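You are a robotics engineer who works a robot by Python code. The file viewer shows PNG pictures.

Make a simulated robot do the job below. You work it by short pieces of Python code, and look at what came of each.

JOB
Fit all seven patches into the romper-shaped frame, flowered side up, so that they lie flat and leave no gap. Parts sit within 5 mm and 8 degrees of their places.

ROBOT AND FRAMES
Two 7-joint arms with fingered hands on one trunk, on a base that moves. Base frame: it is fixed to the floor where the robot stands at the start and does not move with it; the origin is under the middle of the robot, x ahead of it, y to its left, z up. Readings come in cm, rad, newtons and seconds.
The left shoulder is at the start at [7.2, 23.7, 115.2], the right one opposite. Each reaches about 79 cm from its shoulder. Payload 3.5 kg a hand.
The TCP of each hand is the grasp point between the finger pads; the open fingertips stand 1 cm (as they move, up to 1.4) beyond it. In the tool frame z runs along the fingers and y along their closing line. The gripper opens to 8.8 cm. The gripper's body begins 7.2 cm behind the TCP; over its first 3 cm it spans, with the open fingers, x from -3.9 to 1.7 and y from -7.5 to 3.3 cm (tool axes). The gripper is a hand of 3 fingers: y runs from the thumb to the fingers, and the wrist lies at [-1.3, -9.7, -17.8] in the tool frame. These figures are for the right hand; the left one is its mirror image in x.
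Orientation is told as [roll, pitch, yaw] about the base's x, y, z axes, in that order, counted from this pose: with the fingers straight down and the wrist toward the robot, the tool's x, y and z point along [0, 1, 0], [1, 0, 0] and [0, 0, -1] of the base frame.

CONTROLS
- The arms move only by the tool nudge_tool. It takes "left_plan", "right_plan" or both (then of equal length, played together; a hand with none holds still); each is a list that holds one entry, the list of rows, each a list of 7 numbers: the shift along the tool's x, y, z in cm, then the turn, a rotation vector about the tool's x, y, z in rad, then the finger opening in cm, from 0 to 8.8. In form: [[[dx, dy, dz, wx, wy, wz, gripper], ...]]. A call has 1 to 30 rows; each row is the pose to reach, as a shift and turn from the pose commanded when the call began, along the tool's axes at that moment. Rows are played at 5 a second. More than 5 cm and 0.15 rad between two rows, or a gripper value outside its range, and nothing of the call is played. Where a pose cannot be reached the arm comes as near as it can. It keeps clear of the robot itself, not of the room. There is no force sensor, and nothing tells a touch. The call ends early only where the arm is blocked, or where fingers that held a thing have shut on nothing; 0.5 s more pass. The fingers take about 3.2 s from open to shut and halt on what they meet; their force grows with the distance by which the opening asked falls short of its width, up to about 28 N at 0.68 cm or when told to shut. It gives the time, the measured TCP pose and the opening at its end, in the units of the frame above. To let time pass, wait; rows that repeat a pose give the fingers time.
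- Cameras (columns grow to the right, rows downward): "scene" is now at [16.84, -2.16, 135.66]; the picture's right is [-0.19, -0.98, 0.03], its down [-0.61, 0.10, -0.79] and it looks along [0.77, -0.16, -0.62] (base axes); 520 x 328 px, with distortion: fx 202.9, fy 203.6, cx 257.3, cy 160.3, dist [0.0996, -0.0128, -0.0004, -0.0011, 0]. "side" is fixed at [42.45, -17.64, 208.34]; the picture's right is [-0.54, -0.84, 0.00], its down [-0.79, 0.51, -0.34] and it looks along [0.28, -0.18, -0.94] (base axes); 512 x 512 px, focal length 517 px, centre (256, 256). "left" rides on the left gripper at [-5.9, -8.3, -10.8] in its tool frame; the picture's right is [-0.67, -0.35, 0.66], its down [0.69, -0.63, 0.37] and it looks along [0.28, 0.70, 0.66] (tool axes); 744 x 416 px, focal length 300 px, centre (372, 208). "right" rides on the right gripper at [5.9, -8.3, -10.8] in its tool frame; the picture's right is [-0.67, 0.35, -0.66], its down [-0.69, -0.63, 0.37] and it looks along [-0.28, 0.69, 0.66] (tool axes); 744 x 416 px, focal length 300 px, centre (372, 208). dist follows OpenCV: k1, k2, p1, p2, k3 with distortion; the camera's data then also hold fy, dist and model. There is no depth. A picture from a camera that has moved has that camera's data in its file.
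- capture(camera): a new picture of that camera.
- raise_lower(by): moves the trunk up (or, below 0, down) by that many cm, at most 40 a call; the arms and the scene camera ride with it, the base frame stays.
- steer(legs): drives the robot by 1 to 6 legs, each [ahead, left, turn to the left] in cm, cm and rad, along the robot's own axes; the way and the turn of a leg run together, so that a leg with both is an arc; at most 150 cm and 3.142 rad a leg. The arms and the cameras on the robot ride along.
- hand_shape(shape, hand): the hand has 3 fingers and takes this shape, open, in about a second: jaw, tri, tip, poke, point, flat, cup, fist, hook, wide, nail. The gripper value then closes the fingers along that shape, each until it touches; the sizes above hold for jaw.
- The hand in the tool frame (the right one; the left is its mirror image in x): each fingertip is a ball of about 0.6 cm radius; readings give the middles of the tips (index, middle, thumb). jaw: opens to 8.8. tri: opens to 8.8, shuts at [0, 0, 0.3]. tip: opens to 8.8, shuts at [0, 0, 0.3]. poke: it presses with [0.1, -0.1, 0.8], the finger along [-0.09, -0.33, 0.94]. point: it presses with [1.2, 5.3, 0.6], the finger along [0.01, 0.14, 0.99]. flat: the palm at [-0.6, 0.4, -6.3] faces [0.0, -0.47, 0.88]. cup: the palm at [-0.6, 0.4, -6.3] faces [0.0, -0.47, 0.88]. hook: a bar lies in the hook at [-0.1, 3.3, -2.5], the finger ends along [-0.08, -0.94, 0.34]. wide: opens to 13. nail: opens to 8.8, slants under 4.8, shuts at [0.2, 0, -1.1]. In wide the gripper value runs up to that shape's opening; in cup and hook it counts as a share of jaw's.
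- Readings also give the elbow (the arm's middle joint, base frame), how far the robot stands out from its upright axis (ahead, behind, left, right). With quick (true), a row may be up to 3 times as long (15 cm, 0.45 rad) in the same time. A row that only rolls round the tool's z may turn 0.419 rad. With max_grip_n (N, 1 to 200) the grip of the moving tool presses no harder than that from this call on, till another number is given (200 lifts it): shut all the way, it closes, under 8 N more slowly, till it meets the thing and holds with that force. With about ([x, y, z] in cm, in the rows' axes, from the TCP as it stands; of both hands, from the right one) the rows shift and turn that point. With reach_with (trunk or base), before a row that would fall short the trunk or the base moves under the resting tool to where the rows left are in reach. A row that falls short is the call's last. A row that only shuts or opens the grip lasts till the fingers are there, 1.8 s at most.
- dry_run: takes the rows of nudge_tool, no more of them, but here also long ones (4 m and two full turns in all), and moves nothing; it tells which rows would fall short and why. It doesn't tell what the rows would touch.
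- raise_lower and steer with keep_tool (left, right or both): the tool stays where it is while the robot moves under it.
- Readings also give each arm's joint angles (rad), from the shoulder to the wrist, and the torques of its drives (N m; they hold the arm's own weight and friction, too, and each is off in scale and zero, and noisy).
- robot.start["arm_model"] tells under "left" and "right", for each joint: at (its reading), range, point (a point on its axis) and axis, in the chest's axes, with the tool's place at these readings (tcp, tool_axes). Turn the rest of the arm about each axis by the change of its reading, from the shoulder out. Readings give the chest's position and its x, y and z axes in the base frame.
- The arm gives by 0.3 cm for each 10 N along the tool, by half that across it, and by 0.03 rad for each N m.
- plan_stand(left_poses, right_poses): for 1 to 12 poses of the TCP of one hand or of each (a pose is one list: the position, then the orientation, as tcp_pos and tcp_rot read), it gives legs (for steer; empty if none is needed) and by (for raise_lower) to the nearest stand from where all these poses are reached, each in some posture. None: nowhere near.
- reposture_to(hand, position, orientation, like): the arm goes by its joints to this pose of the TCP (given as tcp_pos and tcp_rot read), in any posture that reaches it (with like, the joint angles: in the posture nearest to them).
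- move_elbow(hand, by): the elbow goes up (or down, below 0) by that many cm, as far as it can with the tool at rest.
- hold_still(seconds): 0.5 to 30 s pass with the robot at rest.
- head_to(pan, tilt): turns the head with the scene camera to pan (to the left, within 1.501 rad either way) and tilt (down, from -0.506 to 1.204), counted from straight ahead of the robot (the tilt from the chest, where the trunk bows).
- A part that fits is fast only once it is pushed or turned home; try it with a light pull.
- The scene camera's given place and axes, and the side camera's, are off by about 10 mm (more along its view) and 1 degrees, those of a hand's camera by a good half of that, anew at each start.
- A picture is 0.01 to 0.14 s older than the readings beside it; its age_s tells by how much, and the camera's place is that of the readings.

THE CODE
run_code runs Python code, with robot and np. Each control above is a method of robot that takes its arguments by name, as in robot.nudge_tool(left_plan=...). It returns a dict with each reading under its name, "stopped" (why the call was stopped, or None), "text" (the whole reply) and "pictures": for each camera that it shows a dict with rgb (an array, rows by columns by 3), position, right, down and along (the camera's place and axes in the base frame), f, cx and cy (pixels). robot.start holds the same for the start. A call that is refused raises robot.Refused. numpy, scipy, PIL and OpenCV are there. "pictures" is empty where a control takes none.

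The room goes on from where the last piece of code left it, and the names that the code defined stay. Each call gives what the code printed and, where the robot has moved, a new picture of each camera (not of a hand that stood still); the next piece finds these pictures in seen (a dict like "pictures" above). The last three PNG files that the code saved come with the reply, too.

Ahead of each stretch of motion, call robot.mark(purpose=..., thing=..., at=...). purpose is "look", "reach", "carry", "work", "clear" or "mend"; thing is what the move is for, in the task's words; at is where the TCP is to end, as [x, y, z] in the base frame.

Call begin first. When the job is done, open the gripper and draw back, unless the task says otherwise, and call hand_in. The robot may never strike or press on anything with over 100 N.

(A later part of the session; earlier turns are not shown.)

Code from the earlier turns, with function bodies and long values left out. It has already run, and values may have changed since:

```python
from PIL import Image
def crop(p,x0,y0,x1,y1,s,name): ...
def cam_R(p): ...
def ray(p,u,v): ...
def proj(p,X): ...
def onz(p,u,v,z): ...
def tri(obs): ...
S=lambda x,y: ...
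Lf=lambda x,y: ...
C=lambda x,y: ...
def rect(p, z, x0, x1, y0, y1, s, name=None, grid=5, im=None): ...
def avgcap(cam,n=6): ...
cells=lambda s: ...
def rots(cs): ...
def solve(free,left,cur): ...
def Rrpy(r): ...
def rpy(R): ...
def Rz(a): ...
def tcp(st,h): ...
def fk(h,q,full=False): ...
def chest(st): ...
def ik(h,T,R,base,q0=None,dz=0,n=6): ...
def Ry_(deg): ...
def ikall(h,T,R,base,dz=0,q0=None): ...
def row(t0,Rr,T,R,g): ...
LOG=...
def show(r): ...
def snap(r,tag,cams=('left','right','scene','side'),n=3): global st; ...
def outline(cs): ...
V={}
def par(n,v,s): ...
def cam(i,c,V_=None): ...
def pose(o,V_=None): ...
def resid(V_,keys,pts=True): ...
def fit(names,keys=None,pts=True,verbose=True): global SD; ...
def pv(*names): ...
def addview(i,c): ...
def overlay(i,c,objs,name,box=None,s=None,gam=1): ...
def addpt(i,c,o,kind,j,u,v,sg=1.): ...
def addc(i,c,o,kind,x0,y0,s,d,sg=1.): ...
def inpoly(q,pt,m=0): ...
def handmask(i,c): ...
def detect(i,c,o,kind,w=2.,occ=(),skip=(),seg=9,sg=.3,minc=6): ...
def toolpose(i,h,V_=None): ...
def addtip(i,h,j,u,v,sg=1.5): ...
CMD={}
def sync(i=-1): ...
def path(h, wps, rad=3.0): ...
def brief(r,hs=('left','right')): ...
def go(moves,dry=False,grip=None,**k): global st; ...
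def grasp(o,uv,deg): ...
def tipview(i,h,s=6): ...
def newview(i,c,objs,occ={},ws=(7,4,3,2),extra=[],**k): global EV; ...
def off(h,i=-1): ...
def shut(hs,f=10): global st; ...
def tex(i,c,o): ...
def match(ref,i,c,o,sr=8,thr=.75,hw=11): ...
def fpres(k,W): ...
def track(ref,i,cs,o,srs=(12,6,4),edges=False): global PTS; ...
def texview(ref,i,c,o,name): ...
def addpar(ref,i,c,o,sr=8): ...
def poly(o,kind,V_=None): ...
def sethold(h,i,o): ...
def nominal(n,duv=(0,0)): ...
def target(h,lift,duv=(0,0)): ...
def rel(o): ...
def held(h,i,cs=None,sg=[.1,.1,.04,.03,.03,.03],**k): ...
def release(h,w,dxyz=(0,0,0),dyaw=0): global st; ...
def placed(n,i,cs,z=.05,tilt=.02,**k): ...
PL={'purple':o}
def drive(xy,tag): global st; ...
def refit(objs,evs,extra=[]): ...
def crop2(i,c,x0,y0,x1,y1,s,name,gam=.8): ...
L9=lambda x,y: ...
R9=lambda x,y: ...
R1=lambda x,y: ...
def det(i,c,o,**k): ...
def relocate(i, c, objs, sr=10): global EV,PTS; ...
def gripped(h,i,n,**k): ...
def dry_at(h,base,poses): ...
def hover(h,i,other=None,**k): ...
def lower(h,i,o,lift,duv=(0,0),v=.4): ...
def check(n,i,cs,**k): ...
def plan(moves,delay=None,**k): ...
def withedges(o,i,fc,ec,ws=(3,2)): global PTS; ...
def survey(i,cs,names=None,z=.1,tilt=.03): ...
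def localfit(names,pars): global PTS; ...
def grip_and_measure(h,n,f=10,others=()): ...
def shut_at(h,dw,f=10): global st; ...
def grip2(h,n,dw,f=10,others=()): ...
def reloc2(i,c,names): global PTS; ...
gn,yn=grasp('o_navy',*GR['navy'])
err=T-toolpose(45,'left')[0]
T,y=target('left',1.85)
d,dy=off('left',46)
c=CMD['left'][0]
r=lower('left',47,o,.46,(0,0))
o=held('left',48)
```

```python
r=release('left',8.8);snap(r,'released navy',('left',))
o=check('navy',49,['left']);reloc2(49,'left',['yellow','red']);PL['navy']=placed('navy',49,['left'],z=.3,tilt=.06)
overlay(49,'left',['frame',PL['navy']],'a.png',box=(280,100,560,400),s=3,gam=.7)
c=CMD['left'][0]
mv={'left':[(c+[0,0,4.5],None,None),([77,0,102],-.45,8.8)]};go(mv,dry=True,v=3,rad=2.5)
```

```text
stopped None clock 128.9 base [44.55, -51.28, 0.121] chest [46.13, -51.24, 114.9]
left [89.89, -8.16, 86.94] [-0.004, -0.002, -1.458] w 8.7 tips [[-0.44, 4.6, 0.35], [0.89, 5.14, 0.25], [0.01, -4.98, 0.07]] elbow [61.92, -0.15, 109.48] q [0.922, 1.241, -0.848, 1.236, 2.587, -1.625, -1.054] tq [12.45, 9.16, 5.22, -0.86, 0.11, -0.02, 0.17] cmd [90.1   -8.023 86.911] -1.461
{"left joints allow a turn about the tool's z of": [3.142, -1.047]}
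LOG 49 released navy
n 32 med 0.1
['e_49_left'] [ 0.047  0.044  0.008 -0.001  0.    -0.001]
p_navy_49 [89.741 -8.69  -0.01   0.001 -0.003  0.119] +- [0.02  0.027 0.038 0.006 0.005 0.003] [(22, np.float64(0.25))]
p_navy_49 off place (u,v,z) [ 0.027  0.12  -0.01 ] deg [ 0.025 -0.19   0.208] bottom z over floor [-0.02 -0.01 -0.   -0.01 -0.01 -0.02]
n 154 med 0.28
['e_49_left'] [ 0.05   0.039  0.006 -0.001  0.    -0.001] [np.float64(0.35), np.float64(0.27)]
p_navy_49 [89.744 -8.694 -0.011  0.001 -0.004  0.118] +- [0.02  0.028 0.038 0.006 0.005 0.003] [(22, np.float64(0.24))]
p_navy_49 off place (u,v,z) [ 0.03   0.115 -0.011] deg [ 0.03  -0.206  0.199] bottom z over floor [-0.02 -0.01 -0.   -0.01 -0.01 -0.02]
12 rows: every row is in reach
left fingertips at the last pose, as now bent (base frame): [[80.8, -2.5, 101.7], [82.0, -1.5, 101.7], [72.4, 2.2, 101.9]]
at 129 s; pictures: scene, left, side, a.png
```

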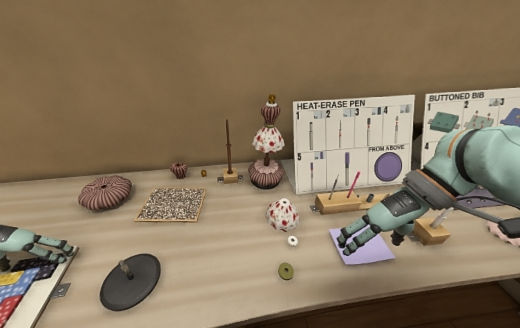

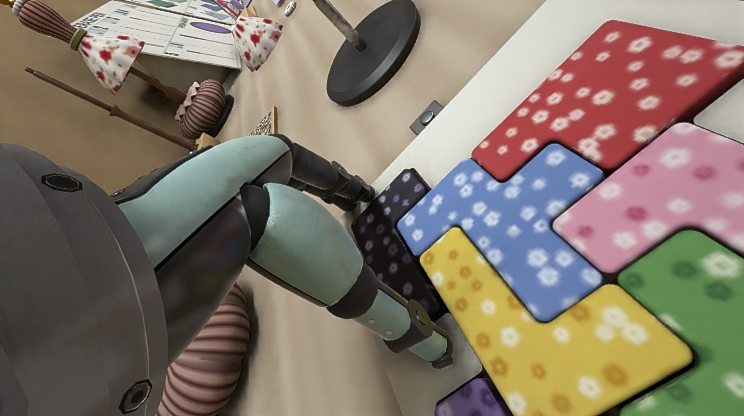

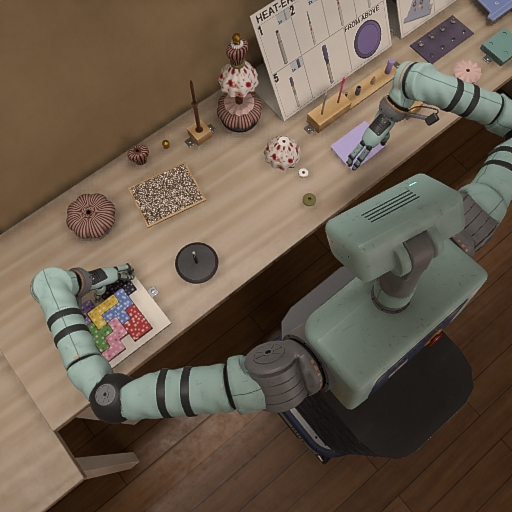

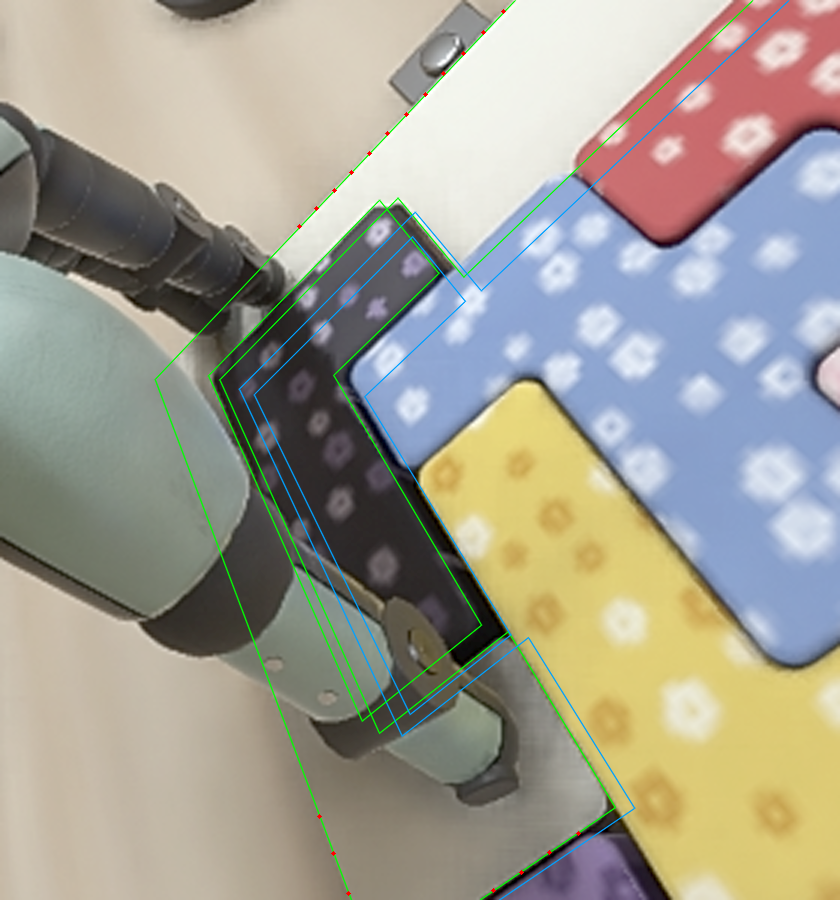

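```python
robot.mark(purpose='clear',thing='navy patch',at=[76,1,102])
r=go({'left':[(c+[0,0,4.5],None,None),([76,1,102],-.3,8.8)]},v=3,rad=2.5);snap(r,'end',n=6)
survey(50,['left'],z=.3,tilt=.06)
rect(cam(50,'left'),V['frame'][2]+.6,70,97,-18,11,34,'a.png',grid=0)
a=LOG[0]['pics']['side']['rgb'];b=LOG[50]['pics']['side']['rgb']
df=np.clip(np.abs(a.astype(int)-b).max(2)*3,0,255).astype(np.uint8)
Image.fromarray(np.hstack([a,b,np.dstack([df]*3)])).save('b.png')
```

```text
stopped None clock 132.0 base [44.55, -51.28, 0.121] chest [46.03, -51.16, 114.63]
left [75.82, 0.97, 102.03] [-0.002, -0.001, -0.3] w 8.76 tips [[-0.53, 4.89, 0.2], [0.87, 4.95, 0.32], [0.01, -4.98, 0.07]] elbow [41.47, -2.57, 131.2] q [0.805, 2.292, -1.089, 1.974, 2.801, -0.691, -0.693] tq [5.26, 8.82, 4.78, -4.0, 0.32, 0.13, 0.06] cmd [ 76.   1. 102.] -0.3
{"left joints allow a turn about the tool's z of": [0.524, -0.524]}
LOG 50 end
n 95 med 0.1
['e_50_left'] [0.056 0.013 0.025 0.    0.    0.001]
p_purple_50 [87.956  2.683 -0.026  0.001 -0.001  0.126] +- [0.068 0.015 0.082 0.007 0.009 0.005] [(35, np.float64(0.06))]
p_purple_50 off place (u,v,z) [-0.051  0.044 -0.026] deg [ 0.026 -0.039  0.619] bottom z over floor [-0.03 -0.03 -0.03 -0.03 -0.02 -0.03]
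p_yellow_50 [86.323 -2.713 -0.008 -0.003 -0.005  0.12 ] +- [0.082 0.007 0.107 0.009 0.011 0.005] [(32, np.float64(0.1))]
p_yellow_50 off place (u,v,z) [-0.081 -0.055 -0.008] deg [-0.182 -0.285  0.316] bottom z over floor [-0.03 -0.01  0.    0.01 -0.01 -0.03]
p_blue_50 [84.858 -6.544  0.02   0.002 -0.     0.115] +- [0.07  0.021 0.099 0.01  0.012 0.005] [(28, np.float64(0.06))]
p_blue_50 off place (u,v,z) [-0.024  0.08   0.02 ] deg [ 0.088 -0.031 -0.002] bottom z over floor [0.02 0.02 0.01 0.02 0.02 0.02 0.03 0.03 0.02 0.02]
p_green_50 [81.489  0.623  0.042 -0.001 -0.     0.116] +- [0.067 0.011 0.116 0.011 0.01  0.004] [(27, np.float64(0.05))]
p_green_50 off place (u,v,z) [ 0.053 -0.09   0.042] deg [-0.066 -0.005  0.067] bottom z over floor [0.04 0.04 0.05 0.05 0.04 0.04 0.04 0.04]
p_red_50 [79.382 -8.315  0.038  0.003  0.001  0.113] +- [0.049 0.025 0.097 0.01  0.009 0.003] [(36, np.float64(0.09))]
p_red_50 off place (u,v,z) [ 0.057 -0.01   0.038] deg [ 0.175  0.033 -0.097] bottom z over floor [0.03 0.03 0.04 0.04 0.05 0.05]
p_wpink_50 [78.675 -2.184  0.008  0.001  0.005  0.118] +- [0.036 0.005 0.078 0.011 0.009 0.003] [(37, np.float64(0.12))]
p_wpink_50 off place (u,v,z) [ 0.058 -0.084  0.008] deg [0.096 0.251 0.177] bottom z over floor [ 0.02  0.01  0.01 -0.02 -0.01 -0.    0.    0.02  0.02  0.03]
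p_navy_50 [89.762 -8.682 -0.023 -0.003  0.006  0.115] +- [0.07  0.022 0.078 0.009 0.01  0.007] [(27, np.float64(0.11))]
p_navy_50 off place (u,v,z) [ 0.049  0.125 -0.023] deg [-0.103  0.38   0.025] bottom z over floor [ 0.   -0.03 -0.04 -0.03 -0.02 -0.  ]
at 132 s; pictures: scene, left, side, a.png, b.png
```

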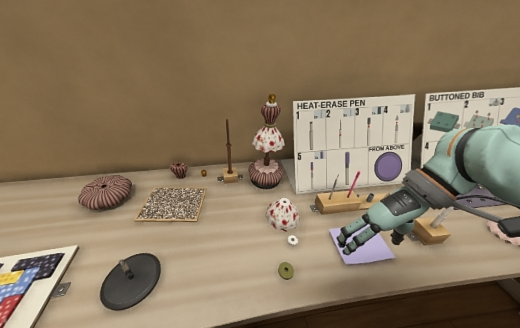

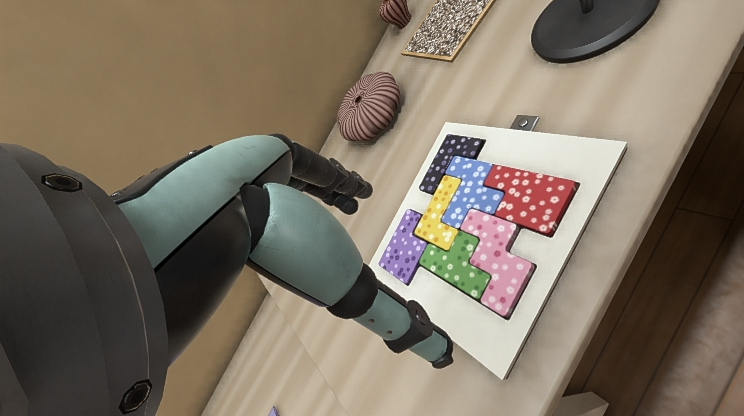

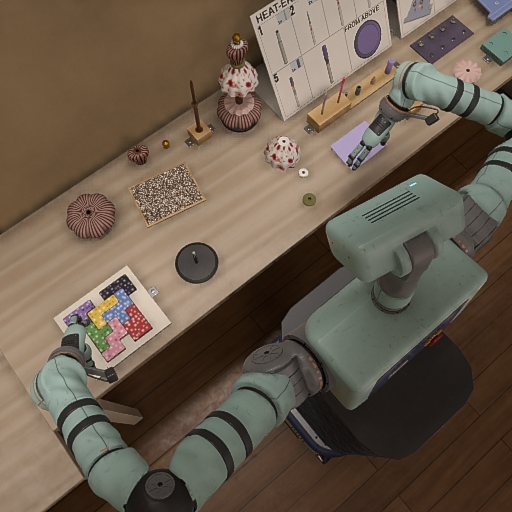

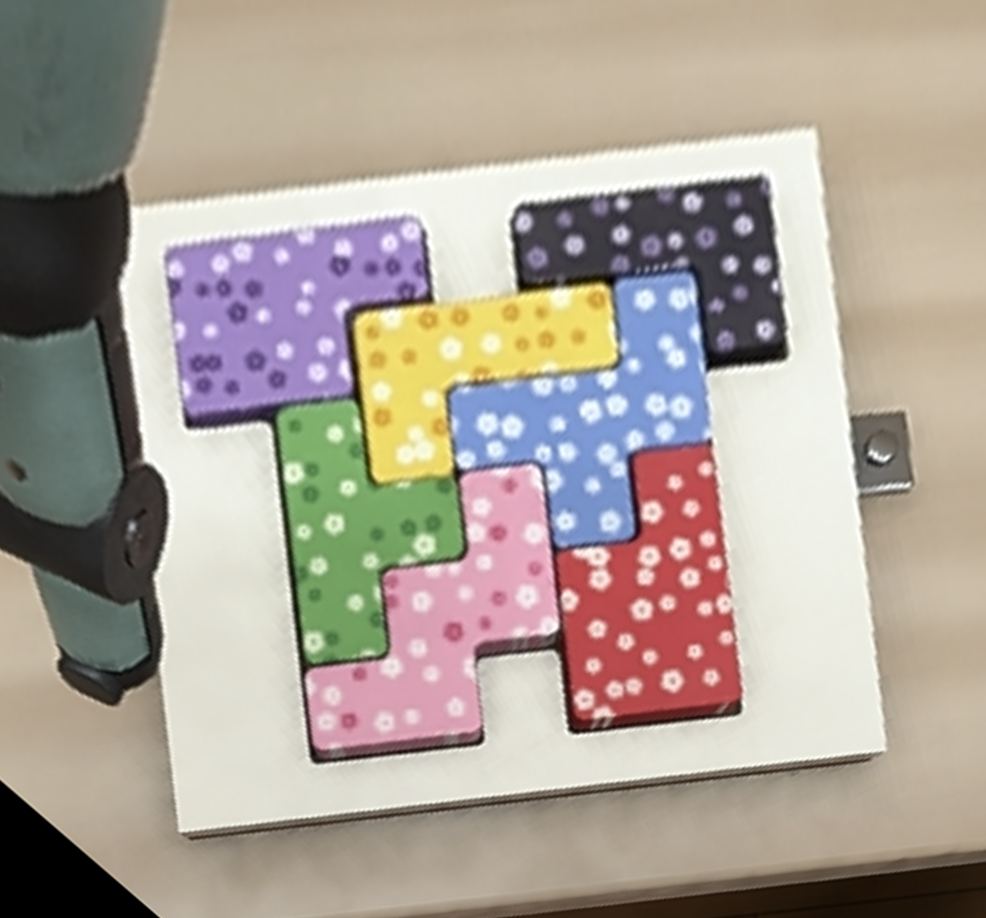

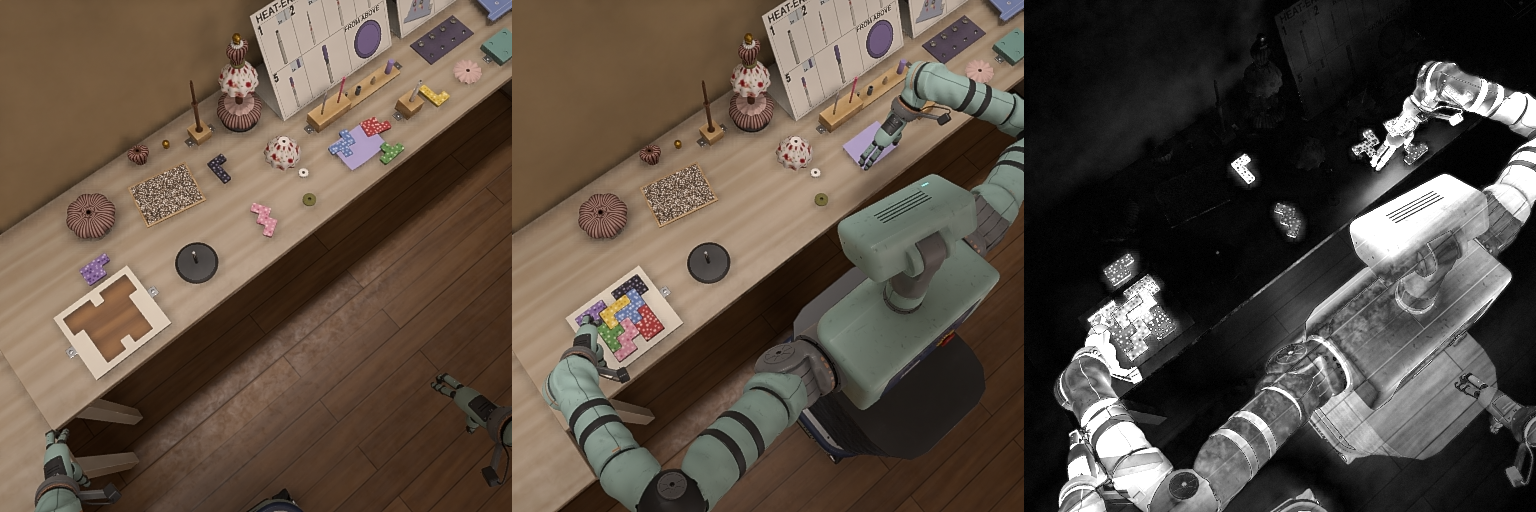

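Request:
hand_in()

```text
Handed in.
```

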